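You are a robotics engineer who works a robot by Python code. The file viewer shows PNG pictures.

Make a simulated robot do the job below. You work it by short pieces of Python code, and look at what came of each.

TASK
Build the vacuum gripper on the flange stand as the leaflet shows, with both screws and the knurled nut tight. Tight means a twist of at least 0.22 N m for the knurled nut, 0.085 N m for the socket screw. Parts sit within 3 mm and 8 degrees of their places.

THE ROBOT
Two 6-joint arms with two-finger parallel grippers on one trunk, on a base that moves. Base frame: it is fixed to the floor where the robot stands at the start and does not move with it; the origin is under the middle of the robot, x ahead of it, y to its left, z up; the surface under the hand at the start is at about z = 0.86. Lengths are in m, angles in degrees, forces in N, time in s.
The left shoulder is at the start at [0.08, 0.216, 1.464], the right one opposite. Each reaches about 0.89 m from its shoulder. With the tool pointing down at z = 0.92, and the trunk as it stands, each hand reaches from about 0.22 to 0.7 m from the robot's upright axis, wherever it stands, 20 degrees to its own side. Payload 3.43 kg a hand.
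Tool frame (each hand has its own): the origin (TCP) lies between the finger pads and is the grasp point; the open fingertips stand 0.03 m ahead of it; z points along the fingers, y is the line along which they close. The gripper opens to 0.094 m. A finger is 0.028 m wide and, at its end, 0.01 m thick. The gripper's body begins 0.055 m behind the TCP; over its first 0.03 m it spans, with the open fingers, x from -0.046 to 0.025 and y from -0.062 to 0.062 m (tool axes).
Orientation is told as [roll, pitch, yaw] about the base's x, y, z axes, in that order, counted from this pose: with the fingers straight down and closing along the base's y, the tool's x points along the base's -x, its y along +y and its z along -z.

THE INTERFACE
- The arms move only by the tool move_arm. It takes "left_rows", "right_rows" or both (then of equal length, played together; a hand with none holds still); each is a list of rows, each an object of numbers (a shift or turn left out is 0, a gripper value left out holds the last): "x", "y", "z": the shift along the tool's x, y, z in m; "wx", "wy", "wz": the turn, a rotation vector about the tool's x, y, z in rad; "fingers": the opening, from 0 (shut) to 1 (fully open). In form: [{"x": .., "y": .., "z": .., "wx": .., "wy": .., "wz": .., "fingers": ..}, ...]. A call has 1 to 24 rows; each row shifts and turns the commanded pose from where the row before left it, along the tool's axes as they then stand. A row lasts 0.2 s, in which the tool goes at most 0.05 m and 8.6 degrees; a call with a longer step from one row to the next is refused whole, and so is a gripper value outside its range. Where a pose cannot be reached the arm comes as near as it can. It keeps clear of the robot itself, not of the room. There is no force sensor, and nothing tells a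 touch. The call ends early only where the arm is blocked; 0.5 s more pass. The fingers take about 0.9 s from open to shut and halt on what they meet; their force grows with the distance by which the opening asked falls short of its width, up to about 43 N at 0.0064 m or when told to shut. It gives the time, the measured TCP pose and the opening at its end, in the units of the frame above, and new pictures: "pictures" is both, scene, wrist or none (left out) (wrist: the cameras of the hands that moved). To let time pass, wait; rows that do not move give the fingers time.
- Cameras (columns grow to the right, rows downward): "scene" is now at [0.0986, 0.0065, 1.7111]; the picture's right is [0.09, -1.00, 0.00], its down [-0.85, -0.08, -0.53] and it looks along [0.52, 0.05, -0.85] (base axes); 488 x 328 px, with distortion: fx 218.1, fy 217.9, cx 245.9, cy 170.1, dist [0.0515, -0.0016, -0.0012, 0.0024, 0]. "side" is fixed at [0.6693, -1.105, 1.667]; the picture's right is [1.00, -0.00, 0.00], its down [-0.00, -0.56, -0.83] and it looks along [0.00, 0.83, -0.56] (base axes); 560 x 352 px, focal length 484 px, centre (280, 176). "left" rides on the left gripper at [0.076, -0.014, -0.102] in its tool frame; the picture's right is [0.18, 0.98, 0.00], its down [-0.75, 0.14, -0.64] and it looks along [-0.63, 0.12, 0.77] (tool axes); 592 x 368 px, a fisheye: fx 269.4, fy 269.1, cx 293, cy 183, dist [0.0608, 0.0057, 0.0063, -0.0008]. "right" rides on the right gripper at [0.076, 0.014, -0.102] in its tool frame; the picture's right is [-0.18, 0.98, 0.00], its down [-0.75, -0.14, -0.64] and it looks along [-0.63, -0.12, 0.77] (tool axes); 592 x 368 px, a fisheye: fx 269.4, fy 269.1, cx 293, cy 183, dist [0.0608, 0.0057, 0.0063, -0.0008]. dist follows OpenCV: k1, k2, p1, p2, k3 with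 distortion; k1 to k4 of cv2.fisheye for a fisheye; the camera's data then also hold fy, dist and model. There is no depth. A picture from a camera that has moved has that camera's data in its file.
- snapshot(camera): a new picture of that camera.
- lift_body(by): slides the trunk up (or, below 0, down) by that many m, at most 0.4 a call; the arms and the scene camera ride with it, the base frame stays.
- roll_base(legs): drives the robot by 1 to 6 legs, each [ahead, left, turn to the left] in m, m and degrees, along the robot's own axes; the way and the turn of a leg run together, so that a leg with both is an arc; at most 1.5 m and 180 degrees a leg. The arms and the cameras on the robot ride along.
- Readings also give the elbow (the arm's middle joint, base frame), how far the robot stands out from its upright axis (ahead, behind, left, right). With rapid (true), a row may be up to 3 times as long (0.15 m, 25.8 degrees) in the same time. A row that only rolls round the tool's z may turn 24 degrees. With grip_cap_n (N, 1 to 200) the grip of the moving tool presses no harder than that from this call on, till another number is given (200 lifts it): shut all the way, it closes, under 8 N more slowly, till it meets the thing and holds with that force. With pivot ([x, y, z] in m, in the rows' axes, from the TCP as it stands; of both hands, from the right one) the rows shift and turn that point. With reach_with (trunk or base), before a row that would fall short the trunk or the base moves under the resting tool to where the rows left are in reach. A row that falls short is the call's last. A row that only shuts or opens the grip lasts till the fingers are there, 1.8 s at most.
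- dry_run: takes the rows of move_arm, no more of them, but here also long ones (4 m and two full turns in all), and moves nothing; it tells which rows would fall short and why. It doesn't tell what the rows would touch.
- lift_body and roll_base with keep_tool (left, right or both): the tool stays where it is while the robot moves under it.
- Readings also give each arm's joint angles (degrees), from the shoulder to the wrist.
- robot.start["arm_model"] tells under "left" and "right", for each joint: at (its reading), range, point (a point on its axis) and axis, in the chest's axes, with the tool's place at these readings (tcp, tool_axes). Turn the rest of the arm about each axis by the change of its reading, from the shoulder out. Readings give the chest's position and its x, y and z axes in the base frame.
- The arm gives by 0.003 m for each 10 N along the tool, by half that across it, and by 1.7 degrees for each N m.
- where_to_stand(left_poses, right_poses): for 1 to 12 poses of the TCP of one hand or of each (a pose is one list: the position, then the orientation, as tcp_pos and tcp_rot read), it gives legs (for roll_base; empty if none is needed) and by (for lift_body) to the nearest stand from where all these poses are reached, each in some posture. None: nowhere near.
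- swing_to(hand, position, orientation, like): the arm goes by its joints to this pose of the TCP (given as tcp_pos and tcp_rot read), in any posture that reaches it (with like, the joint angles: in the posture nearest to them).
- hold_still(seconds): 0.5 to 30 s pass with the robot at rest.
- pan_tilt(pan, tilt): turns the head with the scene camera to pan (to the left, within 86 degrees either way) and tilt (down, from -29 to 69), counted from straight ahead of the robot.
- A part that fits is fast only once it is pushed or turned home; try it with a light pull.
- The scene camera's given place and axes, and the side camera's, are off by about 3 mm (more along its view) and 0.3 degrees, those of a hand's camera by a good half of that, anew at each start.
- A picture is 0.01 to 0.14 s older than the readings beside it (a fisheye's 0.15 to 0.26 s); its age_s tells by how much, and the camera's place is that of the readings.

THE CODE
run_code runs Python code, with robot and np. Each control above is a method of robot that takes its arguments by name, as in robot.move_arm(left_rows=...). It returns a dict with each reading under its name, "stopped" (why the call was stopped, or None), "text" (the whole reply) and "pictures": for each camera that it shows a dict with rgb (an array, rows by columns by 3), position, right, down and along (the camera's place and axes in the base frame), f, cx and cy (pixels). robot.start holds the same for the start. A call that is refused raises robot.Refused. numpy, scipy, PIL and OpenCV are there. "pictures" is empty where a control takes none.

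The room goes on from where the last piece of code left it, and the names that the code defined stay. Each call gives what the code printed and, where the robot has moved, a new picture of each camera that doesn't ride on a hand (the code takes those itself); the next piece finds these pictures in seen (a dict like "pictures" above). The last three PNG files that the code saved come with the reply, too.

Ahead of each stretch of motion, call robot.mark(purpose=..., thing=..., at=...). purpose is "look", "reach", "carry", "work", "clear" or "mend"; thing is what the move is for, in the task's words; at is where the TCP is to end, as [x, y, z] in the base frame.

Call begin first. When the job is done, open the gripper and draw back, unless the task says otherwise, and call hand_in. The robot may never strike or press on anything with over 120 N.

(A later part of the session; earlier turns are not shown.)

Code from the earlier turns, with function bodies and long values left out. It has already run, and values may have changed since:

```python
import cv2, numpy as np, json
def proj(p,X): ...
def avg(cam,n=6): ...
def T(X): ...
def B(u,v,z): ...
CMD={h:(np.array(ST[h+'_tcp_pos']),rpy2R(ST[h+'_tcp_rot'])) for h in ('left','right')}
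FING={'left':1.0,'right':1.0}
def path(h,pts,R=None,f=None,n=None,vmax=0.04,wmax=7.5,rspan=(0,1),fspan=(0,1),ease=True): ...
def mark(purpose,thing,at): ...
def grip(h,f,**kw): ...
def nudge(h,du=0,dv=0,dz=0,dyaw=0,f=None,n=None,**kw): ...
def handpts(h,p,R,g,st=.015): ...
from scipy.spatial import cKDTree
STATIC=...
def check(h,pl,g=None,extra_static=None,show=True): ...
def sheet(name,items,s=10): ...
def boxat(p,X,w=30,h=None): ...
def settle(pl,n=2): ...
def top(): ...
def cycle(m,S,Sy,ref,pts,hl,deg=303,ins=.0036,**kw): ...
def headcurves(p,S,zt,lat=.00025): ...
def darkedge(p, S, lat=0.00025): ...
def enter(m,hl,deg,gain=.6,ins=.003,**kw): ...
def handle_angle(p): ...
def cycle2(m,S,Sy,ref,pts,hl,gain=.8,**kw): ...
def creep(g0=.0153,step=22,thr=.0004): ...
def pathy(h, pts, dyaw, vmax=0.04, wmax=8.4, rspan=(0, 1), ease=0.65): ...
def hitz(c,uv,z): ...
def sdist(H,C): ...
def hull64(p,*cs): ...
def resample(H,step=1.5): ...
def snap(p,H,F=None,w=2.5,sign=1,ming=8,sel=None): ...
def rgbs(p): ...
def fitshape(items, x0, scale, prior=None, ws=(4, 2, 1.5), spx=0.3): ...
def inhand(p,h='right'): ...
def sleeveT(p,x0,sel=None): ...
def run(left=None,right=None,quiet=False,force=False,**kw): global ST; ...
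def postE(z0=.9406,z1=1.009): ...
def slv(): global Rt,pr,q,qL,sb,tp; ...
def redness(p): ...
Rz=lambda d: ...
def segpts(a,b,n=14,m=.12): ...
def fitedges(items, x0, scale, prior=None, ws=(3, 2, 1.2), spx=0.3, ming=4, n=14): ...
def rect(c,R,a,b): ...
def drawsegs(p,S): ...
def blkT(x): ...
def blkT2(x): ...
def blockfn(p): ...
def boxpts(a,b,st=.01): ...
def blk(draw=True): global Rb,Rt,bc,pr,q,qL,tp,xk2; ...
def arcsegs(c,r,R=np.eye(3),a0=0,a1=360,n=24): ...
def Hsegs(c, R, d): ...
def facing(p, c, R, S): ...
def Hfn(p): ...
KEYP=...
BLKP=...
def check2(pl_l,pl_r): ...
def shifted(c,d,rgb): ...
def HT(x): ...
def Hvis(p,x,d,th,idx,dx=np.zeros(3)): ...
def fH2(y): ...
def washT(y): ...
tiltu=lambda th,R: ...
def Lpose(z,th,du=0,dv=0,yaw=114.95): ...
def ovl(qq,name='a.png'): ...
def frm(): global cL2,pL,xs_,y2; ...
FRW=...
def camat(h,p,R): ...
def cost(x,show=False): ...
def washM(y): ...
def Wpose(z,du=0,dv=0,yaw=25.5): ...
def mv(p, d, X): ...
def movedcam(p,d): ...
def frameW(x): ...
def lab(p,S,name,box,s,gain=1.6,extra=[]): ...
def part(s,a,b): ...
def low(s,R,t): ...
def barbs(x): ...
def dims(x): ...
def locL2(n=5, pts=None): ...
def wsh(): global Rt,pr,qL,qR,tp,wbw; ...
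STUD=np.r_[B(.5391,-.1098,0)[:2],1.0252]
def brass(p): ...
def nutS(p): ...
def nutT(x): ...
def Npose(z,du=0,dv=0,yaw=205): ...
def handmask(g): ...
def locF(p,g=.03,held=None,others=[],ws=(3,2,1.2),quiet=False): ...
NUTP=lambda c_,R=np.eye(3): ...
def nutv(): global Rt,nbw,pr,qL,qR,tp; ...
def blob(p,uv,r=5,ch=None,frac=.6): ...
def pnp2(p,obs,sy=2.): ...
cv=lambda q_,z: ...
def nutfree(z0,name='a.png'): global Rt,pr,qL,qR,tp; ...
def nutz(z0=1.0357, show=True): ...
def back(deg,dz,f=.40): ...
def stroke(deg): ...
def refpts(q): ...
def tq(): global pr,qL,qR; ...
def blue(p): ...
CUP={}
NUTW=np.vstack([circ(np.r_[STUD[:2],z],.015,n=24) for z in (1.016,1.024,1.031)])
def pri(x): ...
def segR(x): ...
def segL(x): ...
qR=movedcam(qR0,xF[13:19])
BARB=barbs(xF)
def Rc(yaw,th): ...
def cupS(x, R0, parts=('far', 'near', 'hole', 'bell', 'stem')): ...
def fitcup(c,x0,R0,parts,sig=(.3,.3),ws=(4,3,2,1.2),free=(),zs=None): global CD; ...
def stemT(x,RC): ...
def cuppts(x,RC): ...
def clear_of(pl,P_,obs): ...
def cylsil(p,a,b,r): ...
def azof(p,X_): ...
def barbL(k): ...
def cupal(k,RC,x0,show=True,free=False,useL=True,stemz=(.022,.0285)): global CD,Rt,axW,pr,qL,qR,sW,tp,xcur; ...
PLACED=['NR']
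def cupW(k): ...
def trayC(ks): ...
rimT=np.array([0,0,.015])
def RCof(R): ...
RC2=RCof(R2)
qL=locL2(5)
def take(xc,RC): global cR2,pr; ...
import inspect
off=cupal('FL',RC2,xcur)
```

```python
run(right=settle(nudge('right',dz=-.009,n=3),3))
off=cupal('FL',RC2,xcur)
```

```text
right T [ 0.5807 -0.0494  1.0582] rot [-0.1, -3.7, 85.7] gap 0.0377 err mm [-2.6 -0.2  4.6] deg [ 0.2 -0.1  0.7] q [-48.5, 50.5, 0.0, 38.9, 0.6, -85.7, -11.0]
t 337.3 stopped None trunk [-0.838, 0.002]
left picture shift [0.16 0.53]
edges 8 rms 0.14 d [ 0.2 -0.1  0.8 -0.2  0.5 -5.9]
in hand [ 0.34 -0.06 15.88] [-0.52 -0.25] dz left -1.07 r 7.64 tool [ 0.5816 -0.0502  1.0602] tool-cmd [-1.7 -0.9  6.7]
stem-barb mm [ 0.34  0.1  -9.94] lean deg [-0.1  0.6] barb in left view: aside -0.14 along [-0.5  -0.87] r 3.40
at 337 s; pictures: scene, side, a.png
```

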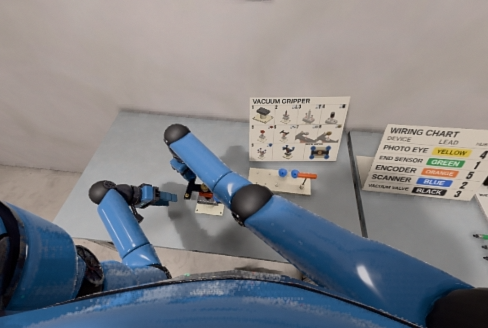

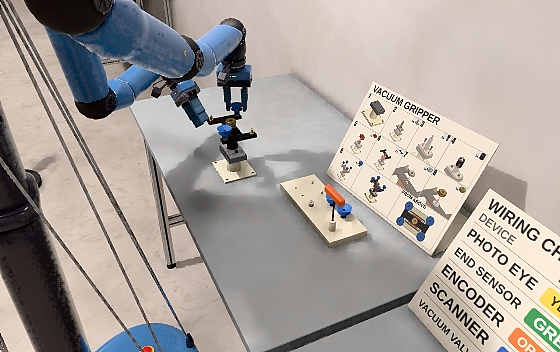

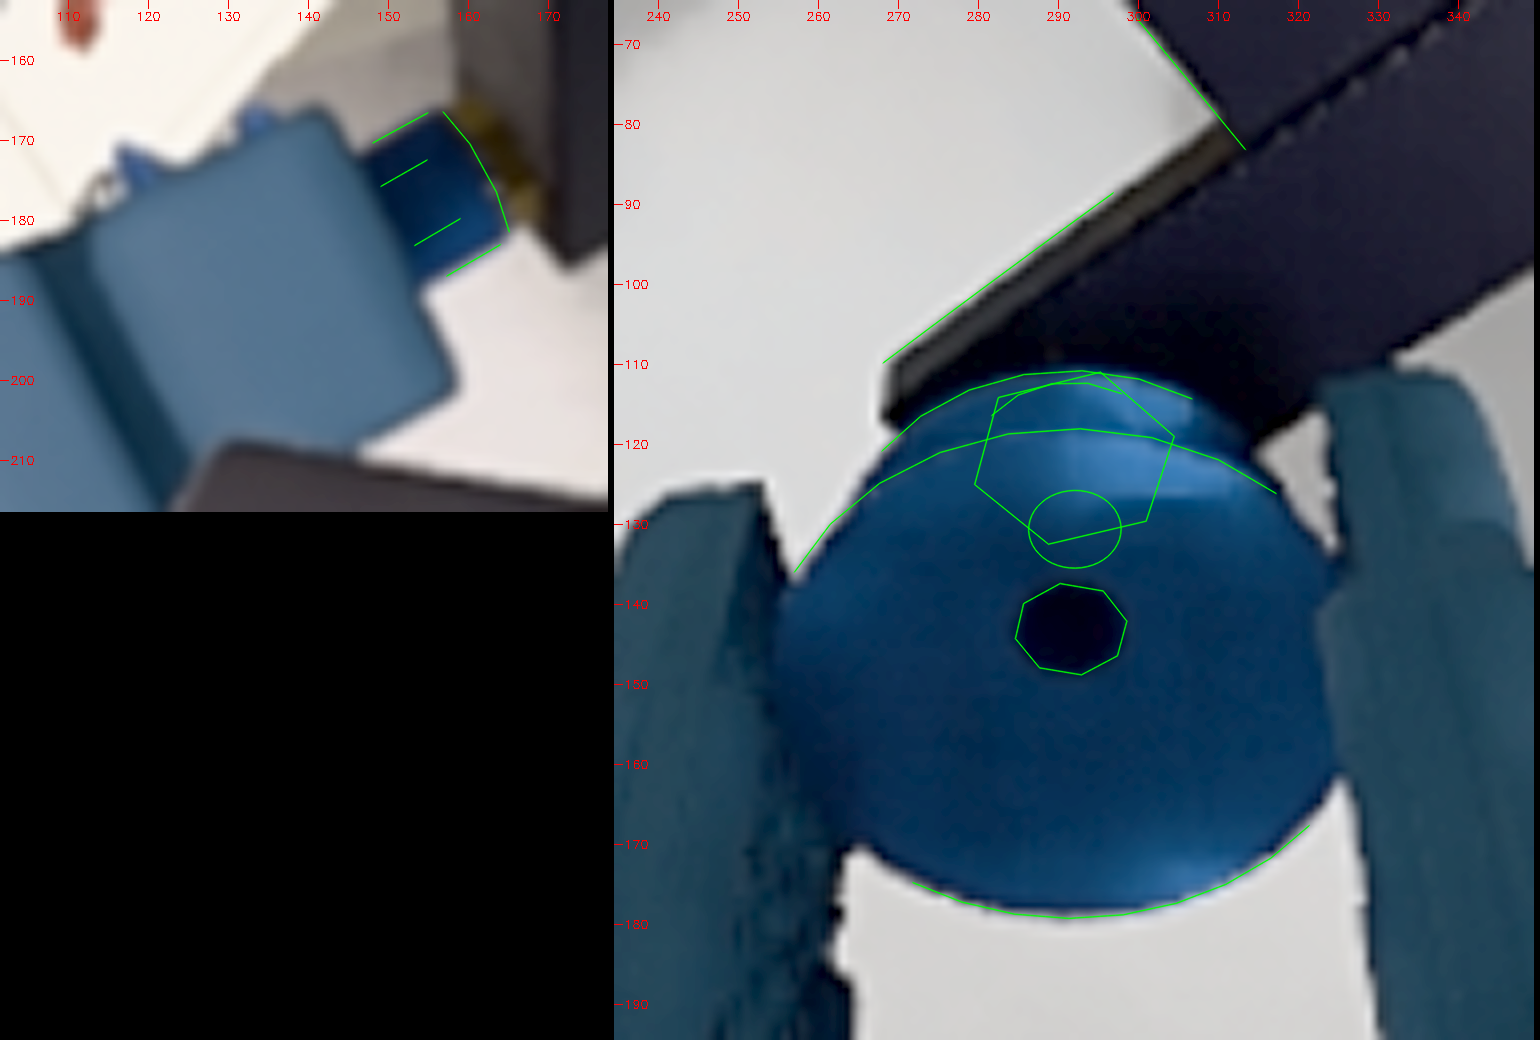

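```python
run(right=settle(nudge('right',dz=.0065,n=2),3))
off=cupal('FL',RC2,xcur)
```

```text
right T [ 0.5809 -0.0495  1.0583] rot [0.0, -3.4, 85.5] gap 0.0377 err mm [-2.4 -0.2 -1.8] deg [-0.1  0.   0.5] q [-48.4, 50.4, 0.0, 39.3, 0.7, -86.2, -11.0]
t 338.4 stopped None trunk [-0.838, 0.002]
left picture shift [-0.36 -0.37]
edges 8 rms 0.12 d [ 0.9 -0.2  1.9 -0.1  0.3 -3.3]
in hand [ 0.45 -0.07 15.59] [-0.38 -0.26] dz left -0.69 r 7.65 tool [ 0.5815 -0.0501  1.0602] tool-cmd [-1.7 -0.9  0.1]
stem-barb mm [ 0.06 -0.12 -9.31] lean deg [-0.3  0.4] barb in left view: aside 0.21 along [-0.5  -0.87] r 3.40
at 338 s; pictures: scene, side, a.png
```

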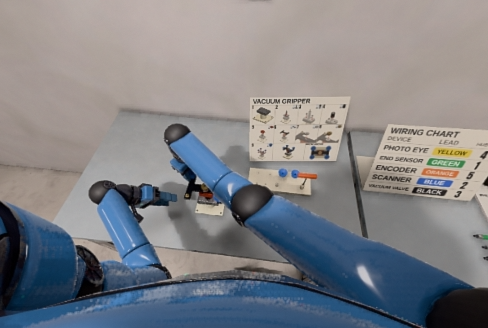

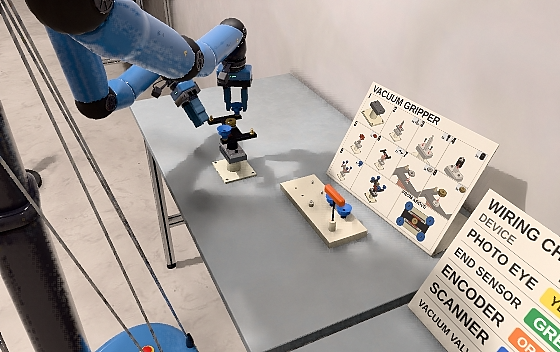

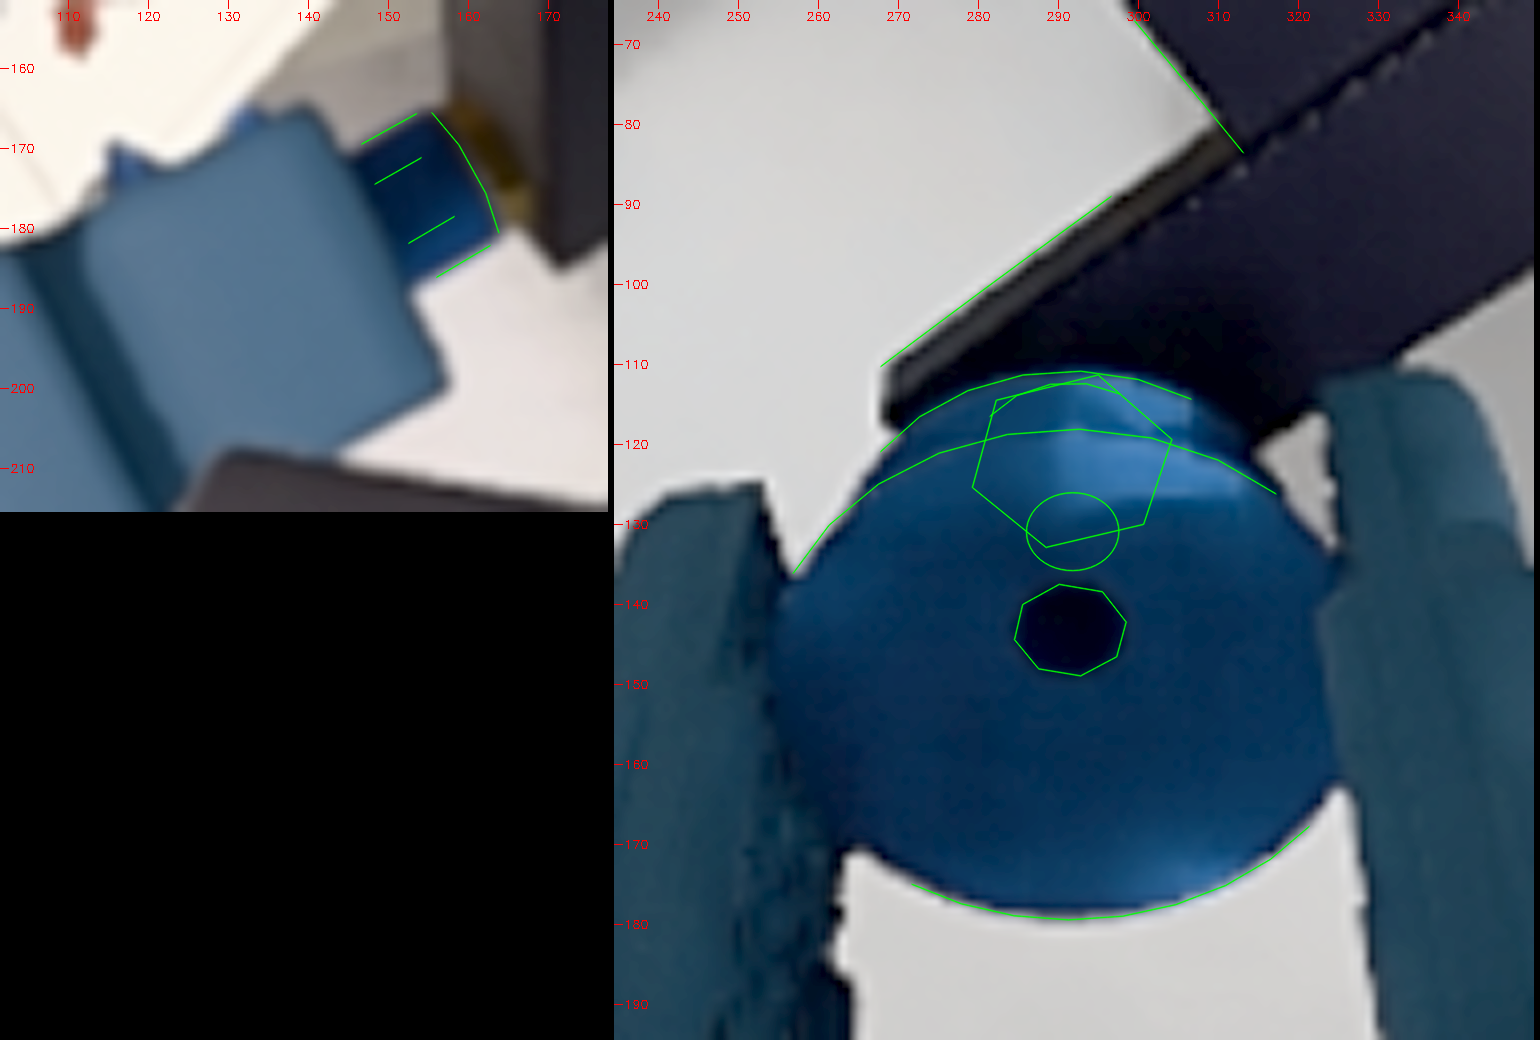

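```python
PLACED.append('FL')
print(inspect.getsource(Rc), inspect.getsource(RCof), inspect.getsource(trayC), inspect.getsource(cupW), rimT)
FING0=dict(FING); FING['right']=.59
CM0=dict(CMD)
for yaw,tilt in ((85,0),(85,3.5),(100,0),(70,0),(60,0),(115,0)):
    R_=Rc(yaw,tilt); pc=CUP['cup3']-R_@rimT+[0,0,-.0008]
    print(yaw,tilt)
    o=check('right',[(pc,R_,None)],extra_static=[KEYP]+trayC(['cup4']))
    ph=BARB['FR']+[0,0,.034]
    o=check('right',[(ph,R_,None),(ph+[0,0,.015],R_,None),(ph+[0,0,.04],R_,None)],extra_static=[FRW,BLKP,NUTW,cupW('NR'),cupW('FL')])
FING.update(FING0)
```

```text
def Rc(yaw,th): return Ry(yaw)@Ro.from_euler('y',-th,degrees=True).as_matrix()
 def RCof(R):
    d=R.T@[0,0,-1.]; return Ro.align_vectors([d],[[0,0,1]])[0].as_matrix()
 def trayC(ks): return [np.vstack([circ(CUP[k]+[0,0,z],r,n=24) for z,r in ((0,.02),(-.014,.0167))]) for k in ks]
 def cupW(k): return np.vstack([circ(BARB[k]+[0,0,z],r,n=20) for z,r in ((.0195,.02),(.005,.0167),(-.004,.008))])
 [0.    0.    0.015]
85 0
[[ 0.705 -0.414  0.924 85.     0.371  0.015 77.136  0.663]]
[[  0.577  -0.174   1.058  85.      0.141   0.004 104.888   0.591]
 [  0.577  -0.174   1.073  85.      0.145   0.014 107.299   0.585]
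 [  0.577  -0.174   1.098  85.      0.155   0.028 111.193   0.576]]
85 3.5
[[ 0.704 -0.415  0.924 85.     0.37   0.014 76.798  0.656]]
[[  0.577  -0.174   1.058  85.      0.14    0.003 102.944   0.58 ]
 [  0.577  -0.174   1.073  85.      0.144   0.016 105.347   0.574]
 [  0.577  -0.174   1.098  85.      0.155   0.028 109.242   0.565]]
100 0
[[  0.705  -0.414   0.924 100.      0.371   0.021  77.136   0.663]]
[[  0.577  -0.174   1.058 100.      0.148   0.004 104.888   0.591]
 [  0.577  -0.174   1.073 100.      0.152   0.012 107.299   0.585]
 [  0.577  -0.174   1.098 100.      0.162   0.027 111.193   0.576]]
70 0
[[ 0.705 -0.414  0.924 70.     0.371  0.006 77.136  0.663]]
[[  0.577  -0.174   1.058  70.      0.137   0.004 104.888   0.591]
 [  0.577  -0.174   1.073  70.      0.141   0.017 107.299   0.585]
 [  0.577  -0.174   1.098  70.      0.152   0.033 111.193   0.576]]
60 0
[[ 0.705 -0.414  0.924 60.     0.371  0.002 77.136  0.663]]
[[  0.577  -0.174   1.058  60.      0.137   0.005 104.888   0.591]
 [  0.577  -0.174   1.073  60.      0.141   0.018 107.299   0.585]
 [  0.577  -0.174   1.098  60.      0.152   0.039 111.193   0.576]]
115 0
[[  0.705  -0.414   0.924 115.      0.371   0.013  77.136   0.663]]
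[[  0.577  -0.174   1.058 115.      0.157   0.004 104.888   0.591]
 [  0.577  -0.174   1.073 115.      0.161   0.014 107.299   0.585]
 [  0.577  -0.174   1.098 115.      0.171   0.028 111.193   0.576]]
at 338 s; pictures: none, as the robot has not moved
```

```python
def near(h,p,R,g,obs):
    hp=handpts(h,p,R,g,.004)
    for nm,O in obs.items():
        d,i=cKDTree(O).query(hp); j=d.argmin(); print('  ',nm,'%.4f'%d[j],'hand pt (tool)',np.round(R.T@(hp[j]-p),3),'obs',np.round(T(O[i[j]]),3))
OB=dict(FRW=FRW,BLKP=BLKP,NUTW=NUTW,NR=cupW('NR'),FL=cupW('FL'),ST=np.vstack(STATIC))
for yaw in (85,92):
    print(yaw); near('right',BARB['FR']+[0,0,.034],Rc(yaw,0),.0555,OB)
    near('right',CUP['cup3']-Rc(yaw,0)@rimT,Rc(yaw,0),.0555,dict(KEY=KEYP,c4=trayC(['cup4'])[0],ST=np.vstack(STATIC)))
```

```text
85
   FRW 0.0037 hand pt (tool) [0.01  0.042 0.03 ] obs [ 0.536 -0.162  1.024]
   BLKP 0.0260 hand pt (tool) [-0.014  0.046  0.03 ] obs [ 0.546 -0.136  1.002]
   NUTW 0.0151 hand pt (tool) [-0.014  0.046  0.026] obs [ 0.54  -0.125  1.031]
   NR 0.0141 hand pt (tool) [0.014 0.046 0.015] obs [ 0.517 -0.168  1.043]
   FL 0.0772 hand pt (tool) [-0.014  0.046  0.015] obs [ 0.573 -0.067  1.044]
   ST 0.0208 hand pt (tool) [-0.014  0.046  0.03 ] obs [ 0.545 -0.118  1.026]
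   KEY 0.0215 hand pt (tool) [ 0.077  0.014 -0.095] obs [ 0.654 -0.473  0.998]
   c4 0.0147 hand pt (tool) [ 0.014 -0.028  0.015] obs [ 0.713 -0.453  0.909]
   ST 0.2219 hand pt (tool) [-0.046  0.062 -0.055] obs [ 0.567 -0.153  0.941]
92
   FRW 0.0038 hand pt (tool) [0.01  0.046 0.03 ] obs [ 0.531 -0.166  1.024]
   BLKP 0.0269 hand pt (tool) [-0.014  0.046  0.03 ] obs [ 0.542 -0.136  1.002]
   NUTW 0.0187 hand pt (tool) [-0.014  0.046  0.026] obs [ 0.54  -0.125  1.031]
   NR 0.0124 hand pt (tool) [0.014 0.046 0.015] obs [ 0.517 -0.168  1.043]
   FL 0.0826 hand pt (tool) [-0.014  0.046  0.015] obs [ 0.573 -0.067  1.044]
   ST 0.0250 hand pt (tool) [-0.014  0.046  0.03 ] obs [ 0.541 -0.118  1.026]
   KEY 0.0215 hand pt (tool) [ 0.077  0.018 -0.095] obs [ 0.657 -0.477  0.998]
   c4 0.0183 hand pt (tool) [ 0.014 -0.028  0.015] obs [ 0.713 -0.453  0.909]
   ST 0.2216 hand pt (tool) [-0.046  0.062 -0.055] obs [ 0.567 -0.153  0.941]
at 338 s; pictures: none, as the robot has not moved
```

```python
R3=Rc(90,0); RC3=RCof(R3)
pc=CUP['cup3']-R3@rimT+[0,0,-.0008]
p0=CMD['right'][0]
FING0=dict(FING); FING['right']=.59
pl=path('right',[p0+[0,0,.012],p0+B(.002,-.002,.024),B(.615,-.13,1.09),B(.675,-.30,1.04),pc+B(-.003,.006,.05),pc+[0,0,.02],pc],R3,rspan=(.12,.7),vmax=.04)
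o=check('right',pl,extra_static=[BLKP,KEYP,NUTW,cupW('NR'),cupW('FL')]+trayC(['cup4']))
FING.update(FING0)
ok=o[3:,5].min()>.008 and o[:,6].max()<114 and o[:,7].max()<.68 and o[:,4].min()>.02
print(ok)
if ok:
    mark('clear','suction cup 2',p0+[0,0,.024])
    grip('right',.59)
    mark('reach','suction cup 3',pc)
    run(right=settle(pl,3))
    pr=avg('right',6); cR2=inhand(pr); xc=fitcup(cR2,np.r_[rimT,0,0],RC3,('far','near','hole','sides'),sig=(.1,.1),ws=(6,4,3,2,1.2))
    sheet('a.png',[(cR2,np.array([215,70,370,200]),drawsegs(cR2,cupS(xc,RC3)),1.3)],6)
```

```text
[[  0.583  -0.049   1.073  85.      0.057   0.007  89.048   0.661]
 [  0.587  -0.054   1.085  85.      0.063   0.011  91.669   0.656]
 [  0.594  -0.071   1.088  85.      0.081   0.014  94.164   0.647]
 [  0.605  -0.102   1.09   85.461   0.107   0.017  97.659   0.634]
 [  0.617  -0.135   1.09   86.023   0.134   0.034 100.458   0.622]
 [  0.628  -0.166   1.087  86.633   0.162   0.051 102.01    0.614]
 [  0.64   -0.199   1.079  87.277   0.192   0.074 102.535   0.61 ]
 [  0.653  -0.232   1.068  87.941   0.224   0.094 102.17    0.608]
 [  0.664  -0.266   1.054  88.612   0.252   0.118 101.16    0.608]
 [  0.674  -0.298   1.041  89.276   0.276   0.142  99.833   0.61 ]
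 [  0.683  -0.332   1.027  89.92    0.304   0.114  98.365   0.613]
 [  0.691  -0.366   1.012  90.      0.332   0.089  96.203   0.617]
 [  0.697  -0.392   0.995  90.      0.354   0.065  93.278   0.623]
 [  0.701  -0.407   0.977  90.      0.361   0.044  89.71    0.633]
 [  0.704  -0.413   0.956  90.      0.366   0.025  85.044   0.645]
 [  0.705  -0.414   0.937  90.      0.369   0.017  80.543   0.656]
 [  0.705  -0.414   0.924  90.      0.371   0.017  77.136   0.663]]
True
right T [ 0.5812 -0.0503  1.0609] rot [0.0, -3.3, 85.4] gap 0.0553 err mm [-2.1 -1.   0.8] deg [-0.2  0.   0.4] q [-48.4, 50.5, 0.0, 39.3, 0.7, -86.4, -11.0]
t 339.4 stopped None trunk [-0.838, 0.002]
right T [ 0.7049 -0.4128  0.9248] rot [0.0, -0.3, 90.7] gap 0.0553 err mm [0.3 1.6 1.1] deg [0.3 0.  0.7] q [-11.6, 37.2, 0.0, 39.3, 0.3, -76.6, -53.0]
t 343.4 stopped None trunk [-0.838, 0.002]
cup [ 0.39 -0.15 15.19] [ 0.04 -0.24] [20.1   7.52  3.74 14.   16.66 29.    7.71] rms 0.28
at 343 s; pictures: scene, side, a.png
```

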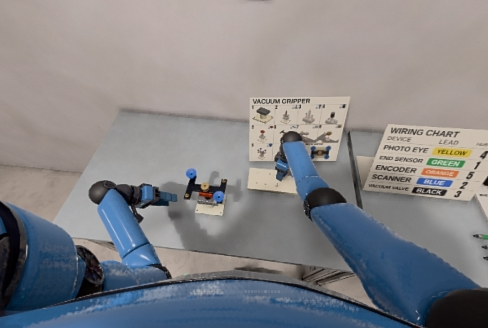

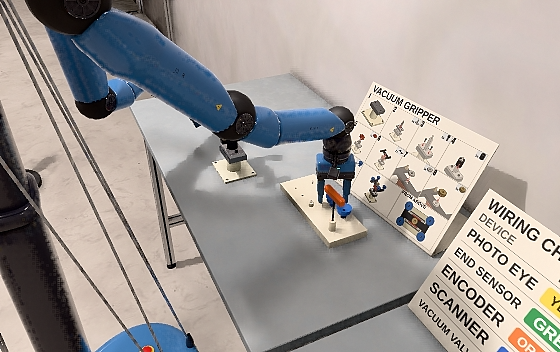

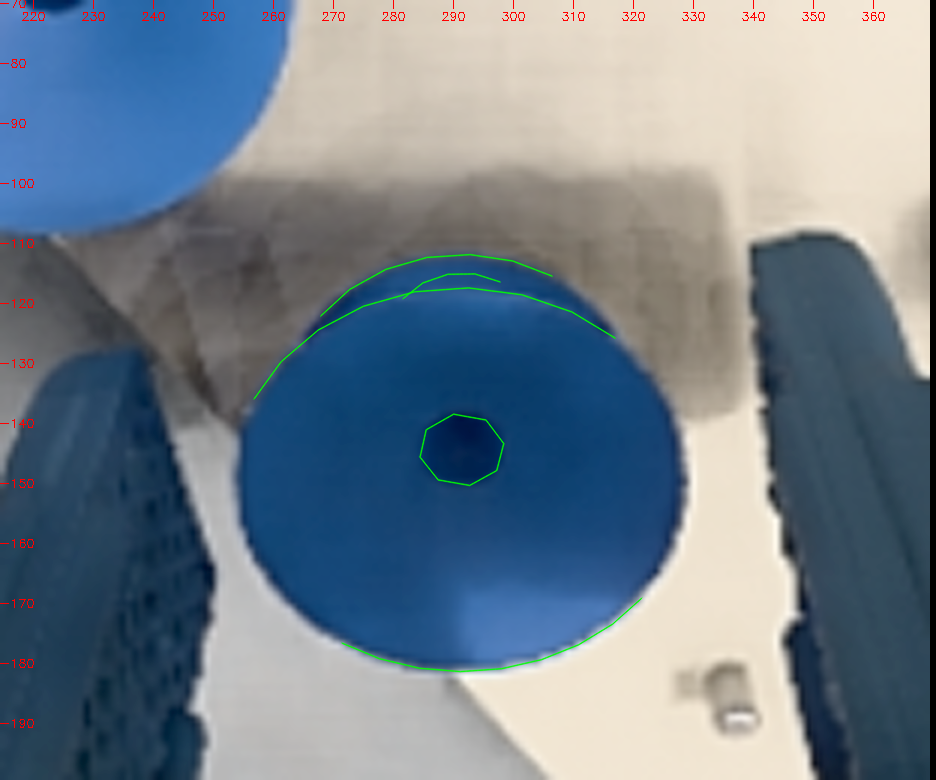

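```python
xcC=take(xc,RC3)
sT,_=stemT(np.r_[xcC[:3],0,0],RC3)
ph=BARB['FR']+[0,0,.004]-R3@sT
p0=CMD['right'][0]
pl=path('right',[p0+[0,0,.015],p0+[0,0,.032],B(.69,-.385,1.01),B(.63,-.265,1.078),ph+B(.006,-.010,.010),ph+[0,0,.001]],R3,vmax=.04)
g0=FING['right']
o=check('right',pl,g=.038,extra_static=[BLKP,KEYP,NUTW,cupW('NR'),cupW('FL')]+trayC(['cup4']))
print(clear_of(pl,cuppts(xcC,RC3),[FRW,BLKP,KEYP,NUTW,cupW('NR')]+trayC(['cup4'])))
```

```text
right T [ 0.7052 -0.4125  0.9245] rot [0.1, -0.2, 90.7] gap 0.0361 err mm [0.6 1.9 0.8] deg [0.2 0.1 0.7] q [-11.7, 37.4, 0.0, 38.8, 0.2, -76.4, -52.9]
t 345.1 stopped None trunk [-0.838, 0.002]
cup [ 0.5   0.14 14.68] [0.3  0.24] [20.1   7.52  3.74 14.   16.66 29.    7.71] rms 0.19
[[  0.705  -0.414   0.937  90.      0.369   0.017  80.659   0.656]
 [  0.705  -0.414   0.957  90.      0.366   0.025  85.355   0.645]
 [  0.701  -0.406   0.982  90.      0.36    0.049  90.759   0.63 ]
 [  0.692  -0.388   1.007  90.      0.351   0.07   96.044   0.614]
 [  0.681  -0.367   1.027  90.      0.333   0.082 100.259   0.601]
 [  0.668  -0.34    1.048  90.      0.311   0.103 104.194   0.588]
 [  0.653  -0.309   1.066  90.      0.286   0.132 107.26    0.579]
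 [  0.637  -0.278   1.076  90.      0.261   0.117 108.981   0.575]
 [  0.621  -0.249   1.079  90.      0.233   0.089 109.35    0.574]
 [  0.606  -0.222   1.081  90.      0.203   0.063 109.343   0.576]
 [  0.592  -0.199   1.081  90.      0.179   0.041 109.122   0.578]
 [  0.583  -0.183   1.081  90.      0.163   0.028 108.801   0.58 ]
 [  0.577  -0.174   1.072  90.      0.15    0.021 107.185   0.585]]
[0.019 0.028 0.047 0.061 0.079 0.107 0.124 0.093 0.063 0.037 0.016 0.013 0.004]
at 345 s; pictures: scene, side, a.png
```

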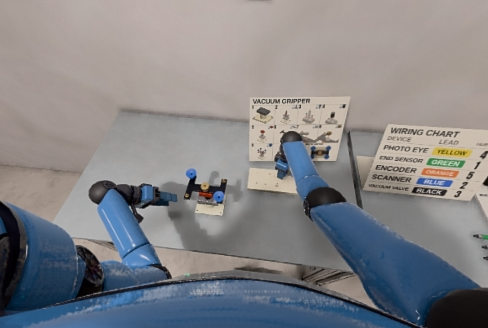

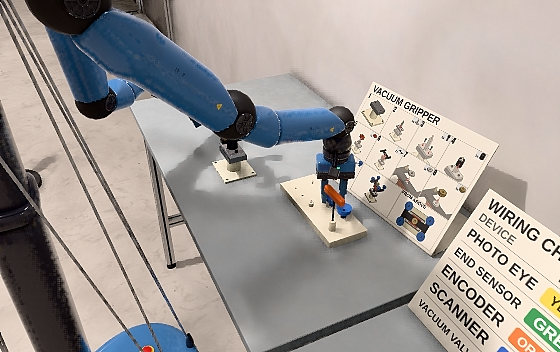

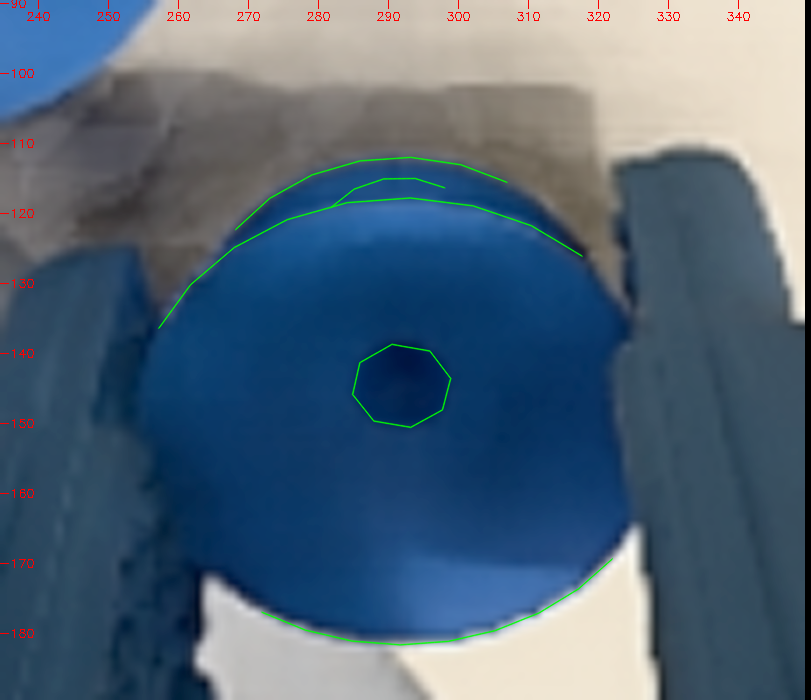

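```python
mark('carry','suction cup 3',ph)
run(right=settle(pl,3))
off=cupal('FR',RC3,xcC)
```

```text
right T [ 0.576  -0.1725  1.0738] rot [0.1, -0.2, 90.7] gap 0.0362 err mm [-1.2  1.6  1.4] deg [0.2 0.1 0.7] q [-40.5, 32.8, 0.0, 74.2, 0.3, -107.0, -24.0]
t 348.4 stopped None trunk [-0.838, 0.002]
edges 9 rms 0.16 d [ 0.  -0.7  1.3  0.1  0.4 -1.2]
in hand [ 0.46 -0.04 14.78] [-0.79 -0.16] dz left -0.81 r 7.92 tool [ 0.5761 -0.1737  1.0748] tool-cmd [-1.   0.4  2.4]
stem-barb mm [-1.37  0.74  6.51] lean deg [-0.9  0.7] barb in left view: aside -0.89 along [-0.78 -0.62] r 3.35
at 348 s; pictures: scene, side, a.png
```

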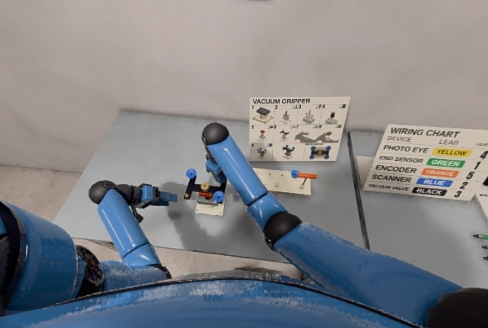

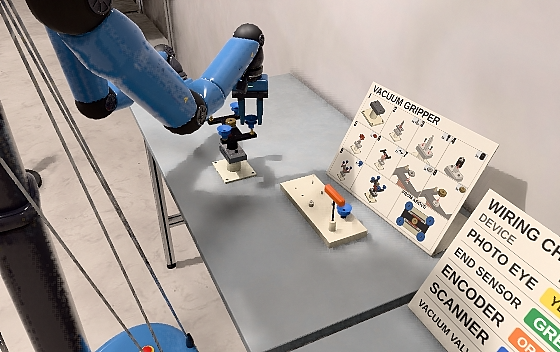

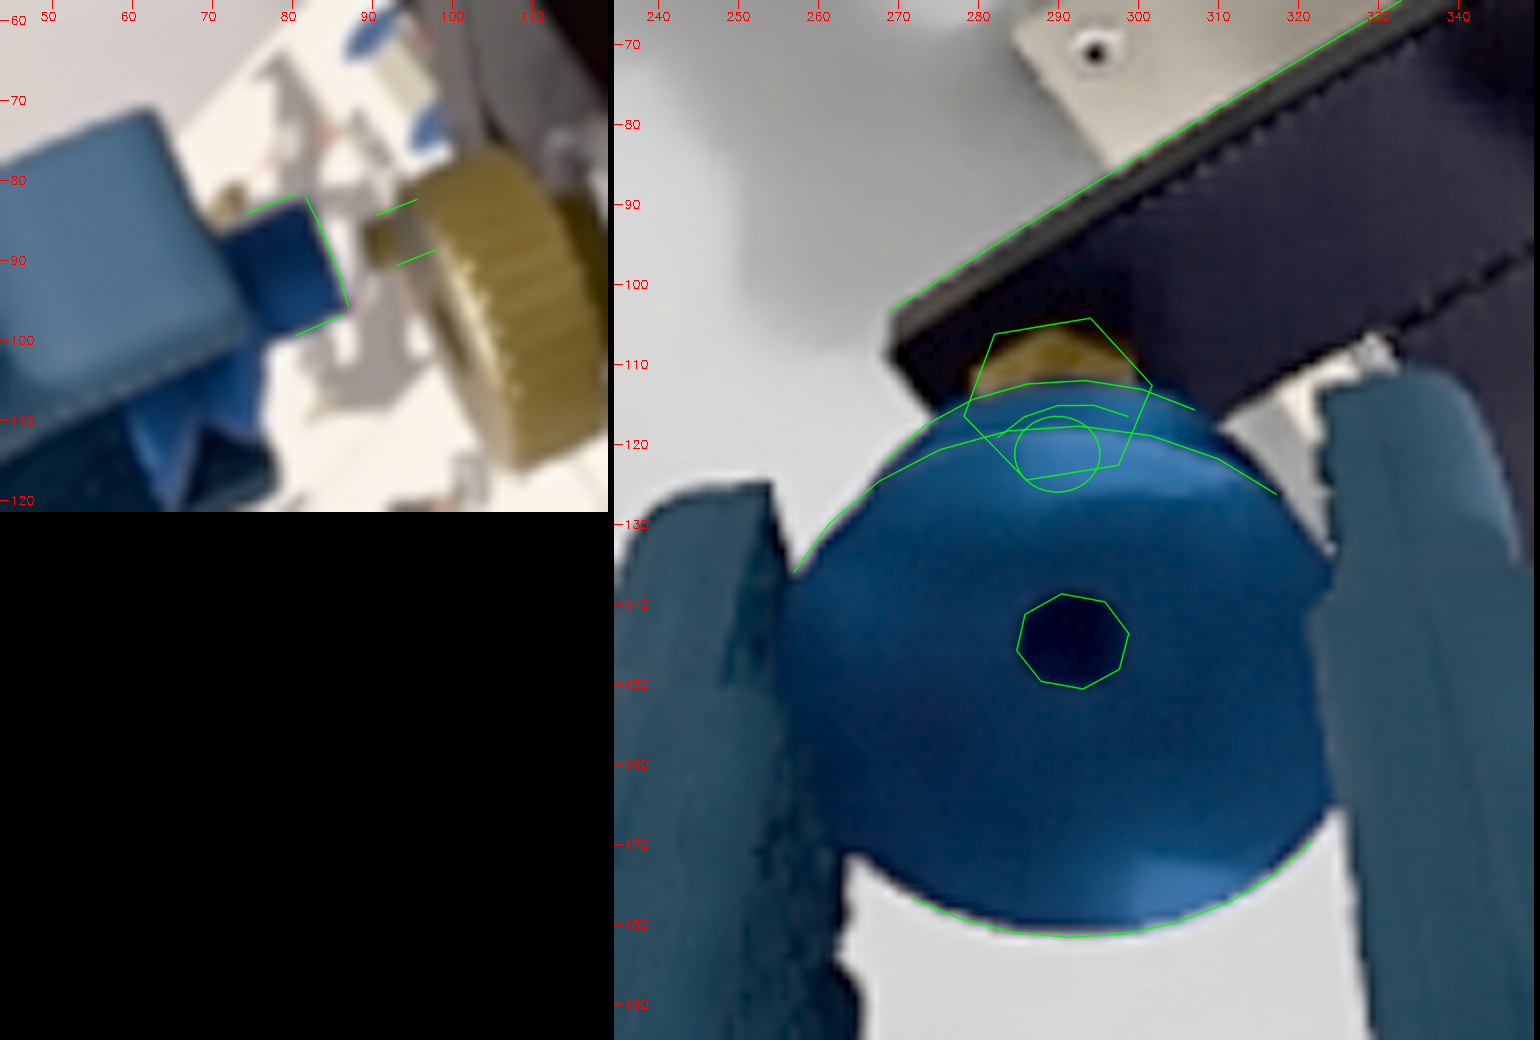

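```python
a_=azof(qL,BARB['FR'])
S1=cylsil(qL,BARB['FR']+[0,0,-.004],BARB['FR']+[0,0,0],.0035)
S2=cylsil(qL,np.r_[STUD[:2],1.031],np.r_[STUD[:2],1.036],.003)
sheet('a.png',[(qL,boxat(qL,BARB['FR']+[0,0,.003],20,18),[],1.3),(qL,boxat(qL,BARB['FR']+[0,0,.003],20,18),drawsegs(qL,S1)+[proj(qL,np.array([sW+[0,0,.005],sW-[0,0,.012]]))],1.3)],16)
```

```text
at 348 s; pictures: a.png
```

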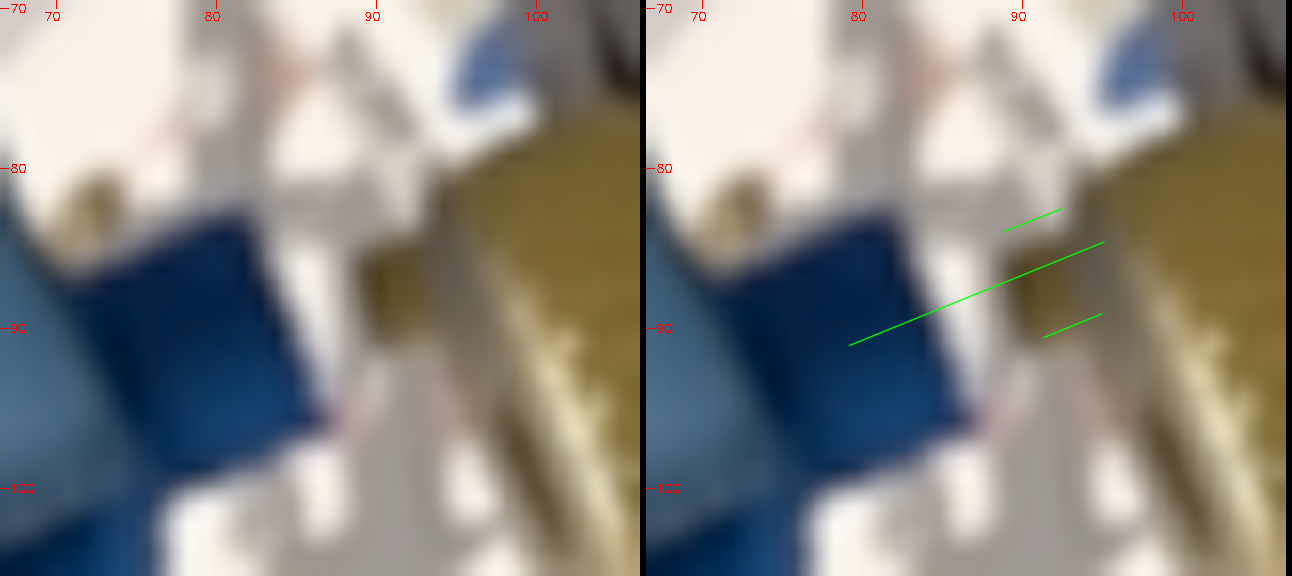

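```python
BARB['FR']=BARB['FR']+B(.0006,.0003,0)
run(right=settle(nudge('right',du=.0015,dv=-.0003,dz=-.004,n=2),3))
off=cupal('FR',RC3,xcur)
```

```text
right T [ 0.5769 -0.1756  1.0695] rot [0.1, -0.2, 90.7] gap 0.0362 err mm [-1.7 -1.2  1.1] deg [0.2 0.1 0.7] q [-40.3, 32.7, 0.0, 73.6, 0.3, -106.3, -24.2]
t 349.5 stopped None trunk [-0.838, 0.002]
edges 9 rms 0.16 d [ 0.8 -0.9  1.2  0.1  0.2 -4.1]
in hand [ 0.26 -0.1  15.11] [-0.84 -0.44] dz left -1.16 r 7.62 tool [ 0.578  -0.1752  1.0708] tool-cmd [-0.7 -0.8  2.4]
stem-barb mm [ 0.08 -0.86  1.79] lean deg [-0.8  0.9] barb in left view: aside -0.26 along [-0.78 -0.63] r 3.40
at 350 s; pictures: scene, side, a.png
```

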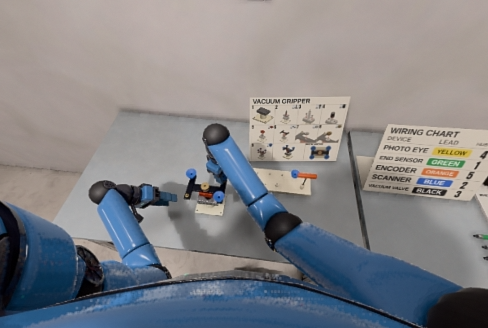

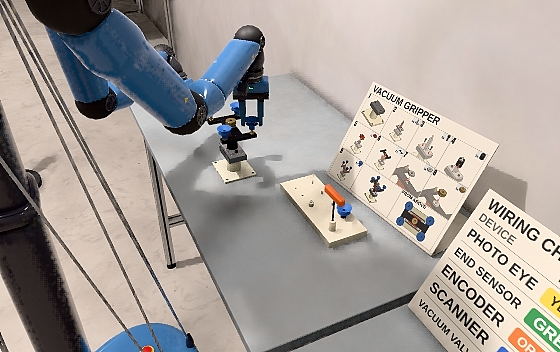

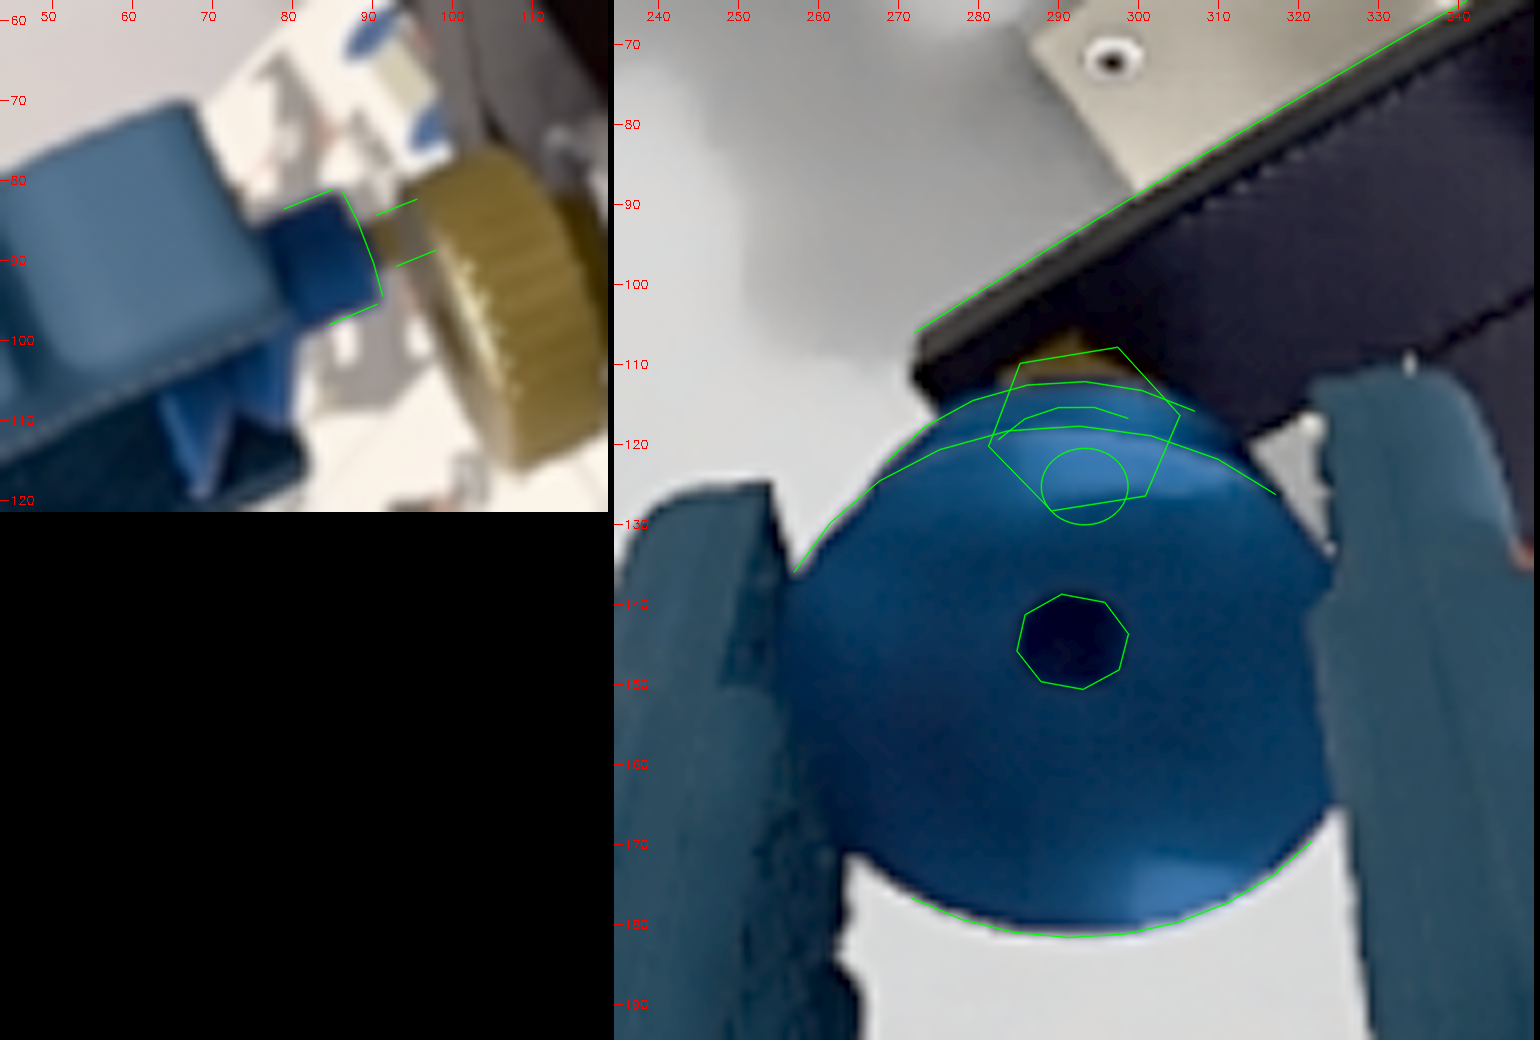

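```python
mark('work','suction cup 3',CMD['right'][0]+[0,0,-.016])
p0,R_=CMD['right']
pl=[(p0+B(.0002,.0006,-.0005),R_,None),(p0+B(.0002,.0006,-.0025),R_,None),(p0+B(.0002,.0006,-.005),R_,None),(p0+B(.0002,.0006,-.007),R_,None)]
run(right=settle(pl,3))
off=cupal('FR',RC3,xcur)
```

```text
right T [ 0.5786 -0.1743  1.0622] rot [0.1, -0.3, 90.7] gap 0.0362 err mm [-0.2 -0.5  0.8] deg [0.3 0.1 0.7] q [-40.2, 32.5, 0.0, 72.5, 0.4, -105.0, -24.2]
t 351.0 stopped None trunk [-0.838, 0.002]
left picture shift [-0.26 -0.02]
edges 9 rms 0.14 d [ 1.1 -1.4  1.9  0.1  0.2 -1.8]
in hand [ 0.38 -0.06 14.96] [-0.83 -0.3 ] dz left -2.29 r 7.61 tool [ 0.5783 -0.1746  1.0637] tool-cmd [-0.5 -0.9  2.3]
stem-barb mm [ 0.26 -0.26 -6.28] lean deg [-1.  1.] barb in left view: aside 1.26 along [-0.78 -0.63] r 3.47
at 351 s; pictures: scene, side, a.png
```

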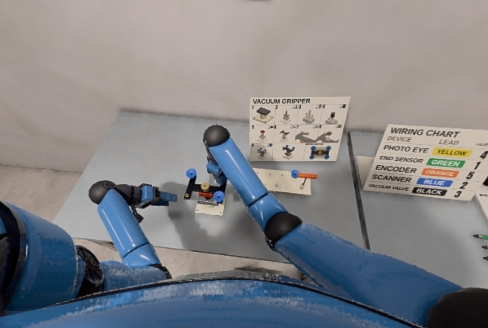

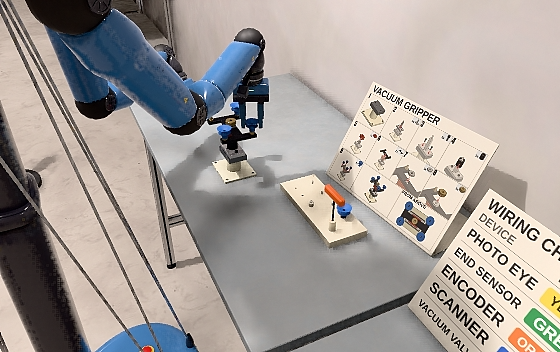

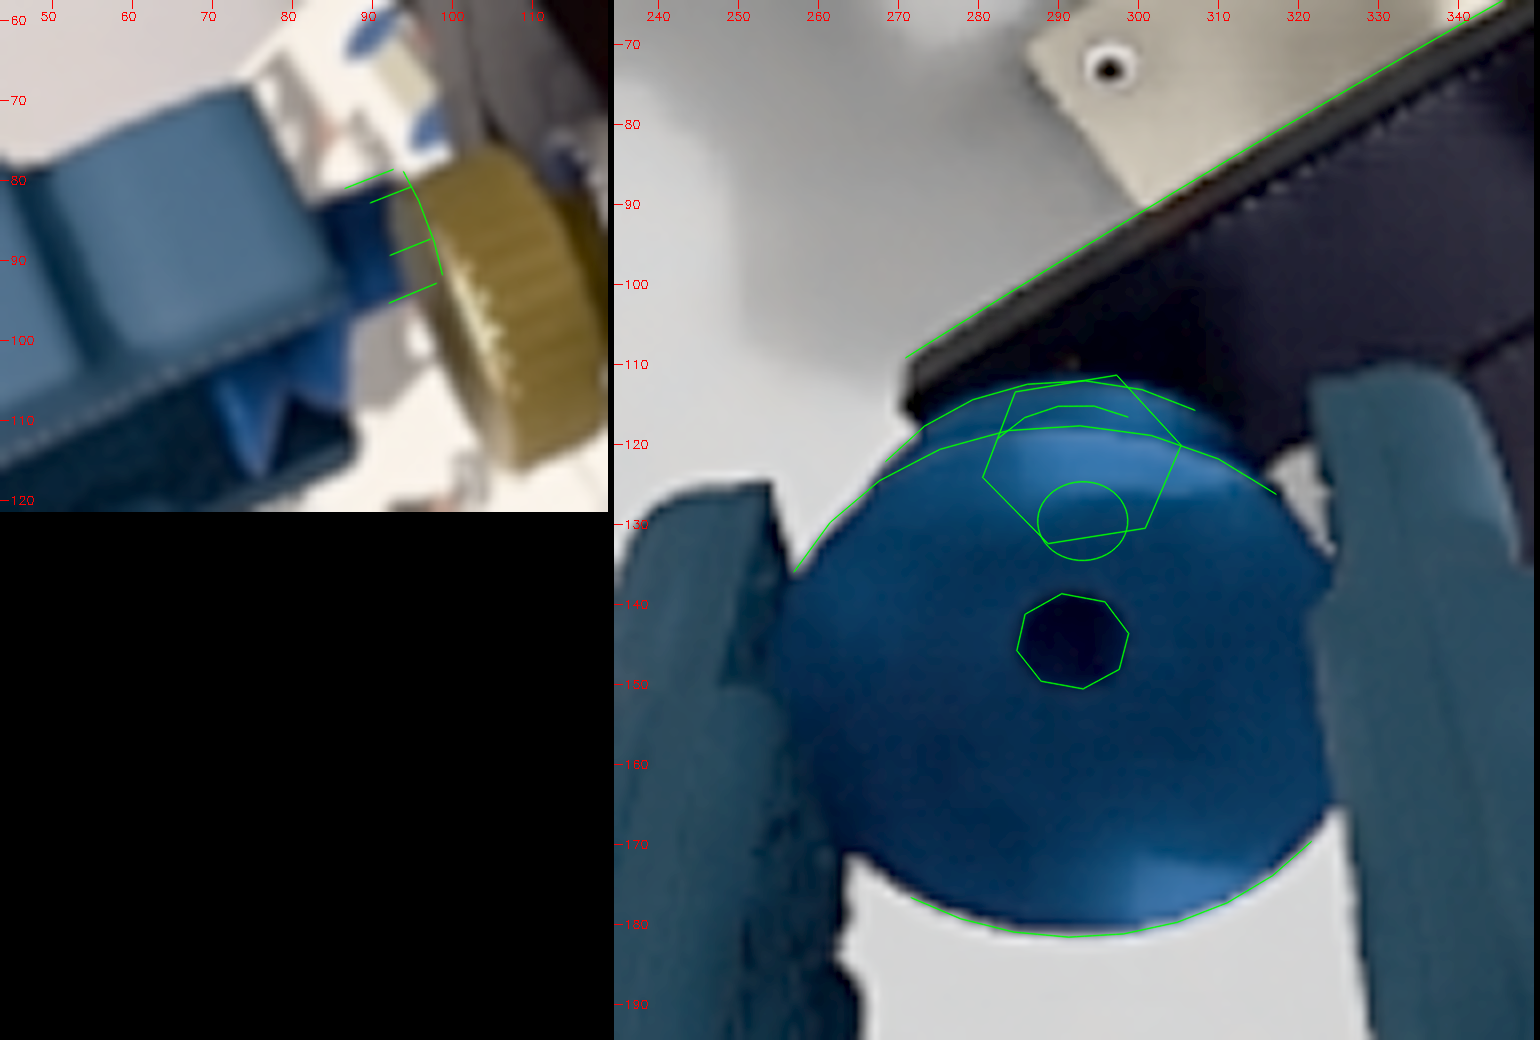

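```python
run(right=settle(nudge('right',dz=-.009,n=3),3))
off=cupal('FR',RC3,xcur,useL=False)
```

```text
right T [ 0.5766 -0.173   1.0577] rot [-0.1, -0.4, 90.7] gap 0.0362 err mm [-2.3  0.8  5.3] deg [ 0.4 -0.1  0.7] q [-40.4, 32.4, 0.0, 71.8, 0.1, -103.9, -24.2]
t 352.3 stopped None trunk [-0.838, 0.002]
left picture shift [0.23 1.06]
edges 9 rms 0.16 d [ 0.6 -0.4  0.2 -0.1  0.1 -3.4]
in hand [ 0.6  -0.02 14.49] [-0.93  0.08] dz left 0.00 r 7.71 tool [ 0.5775 -0.1742  1.059 ] tool-cmd [-1.3 -0.4  6.6]
stem-barb mm [-0.31 -0.11 -8.17] lean deg [-0.5  0.7] barb in left view: aside 0.66 along [-0.78 -0.63] r 4.32
at 352 s; pictures: scene, side, a.png
```

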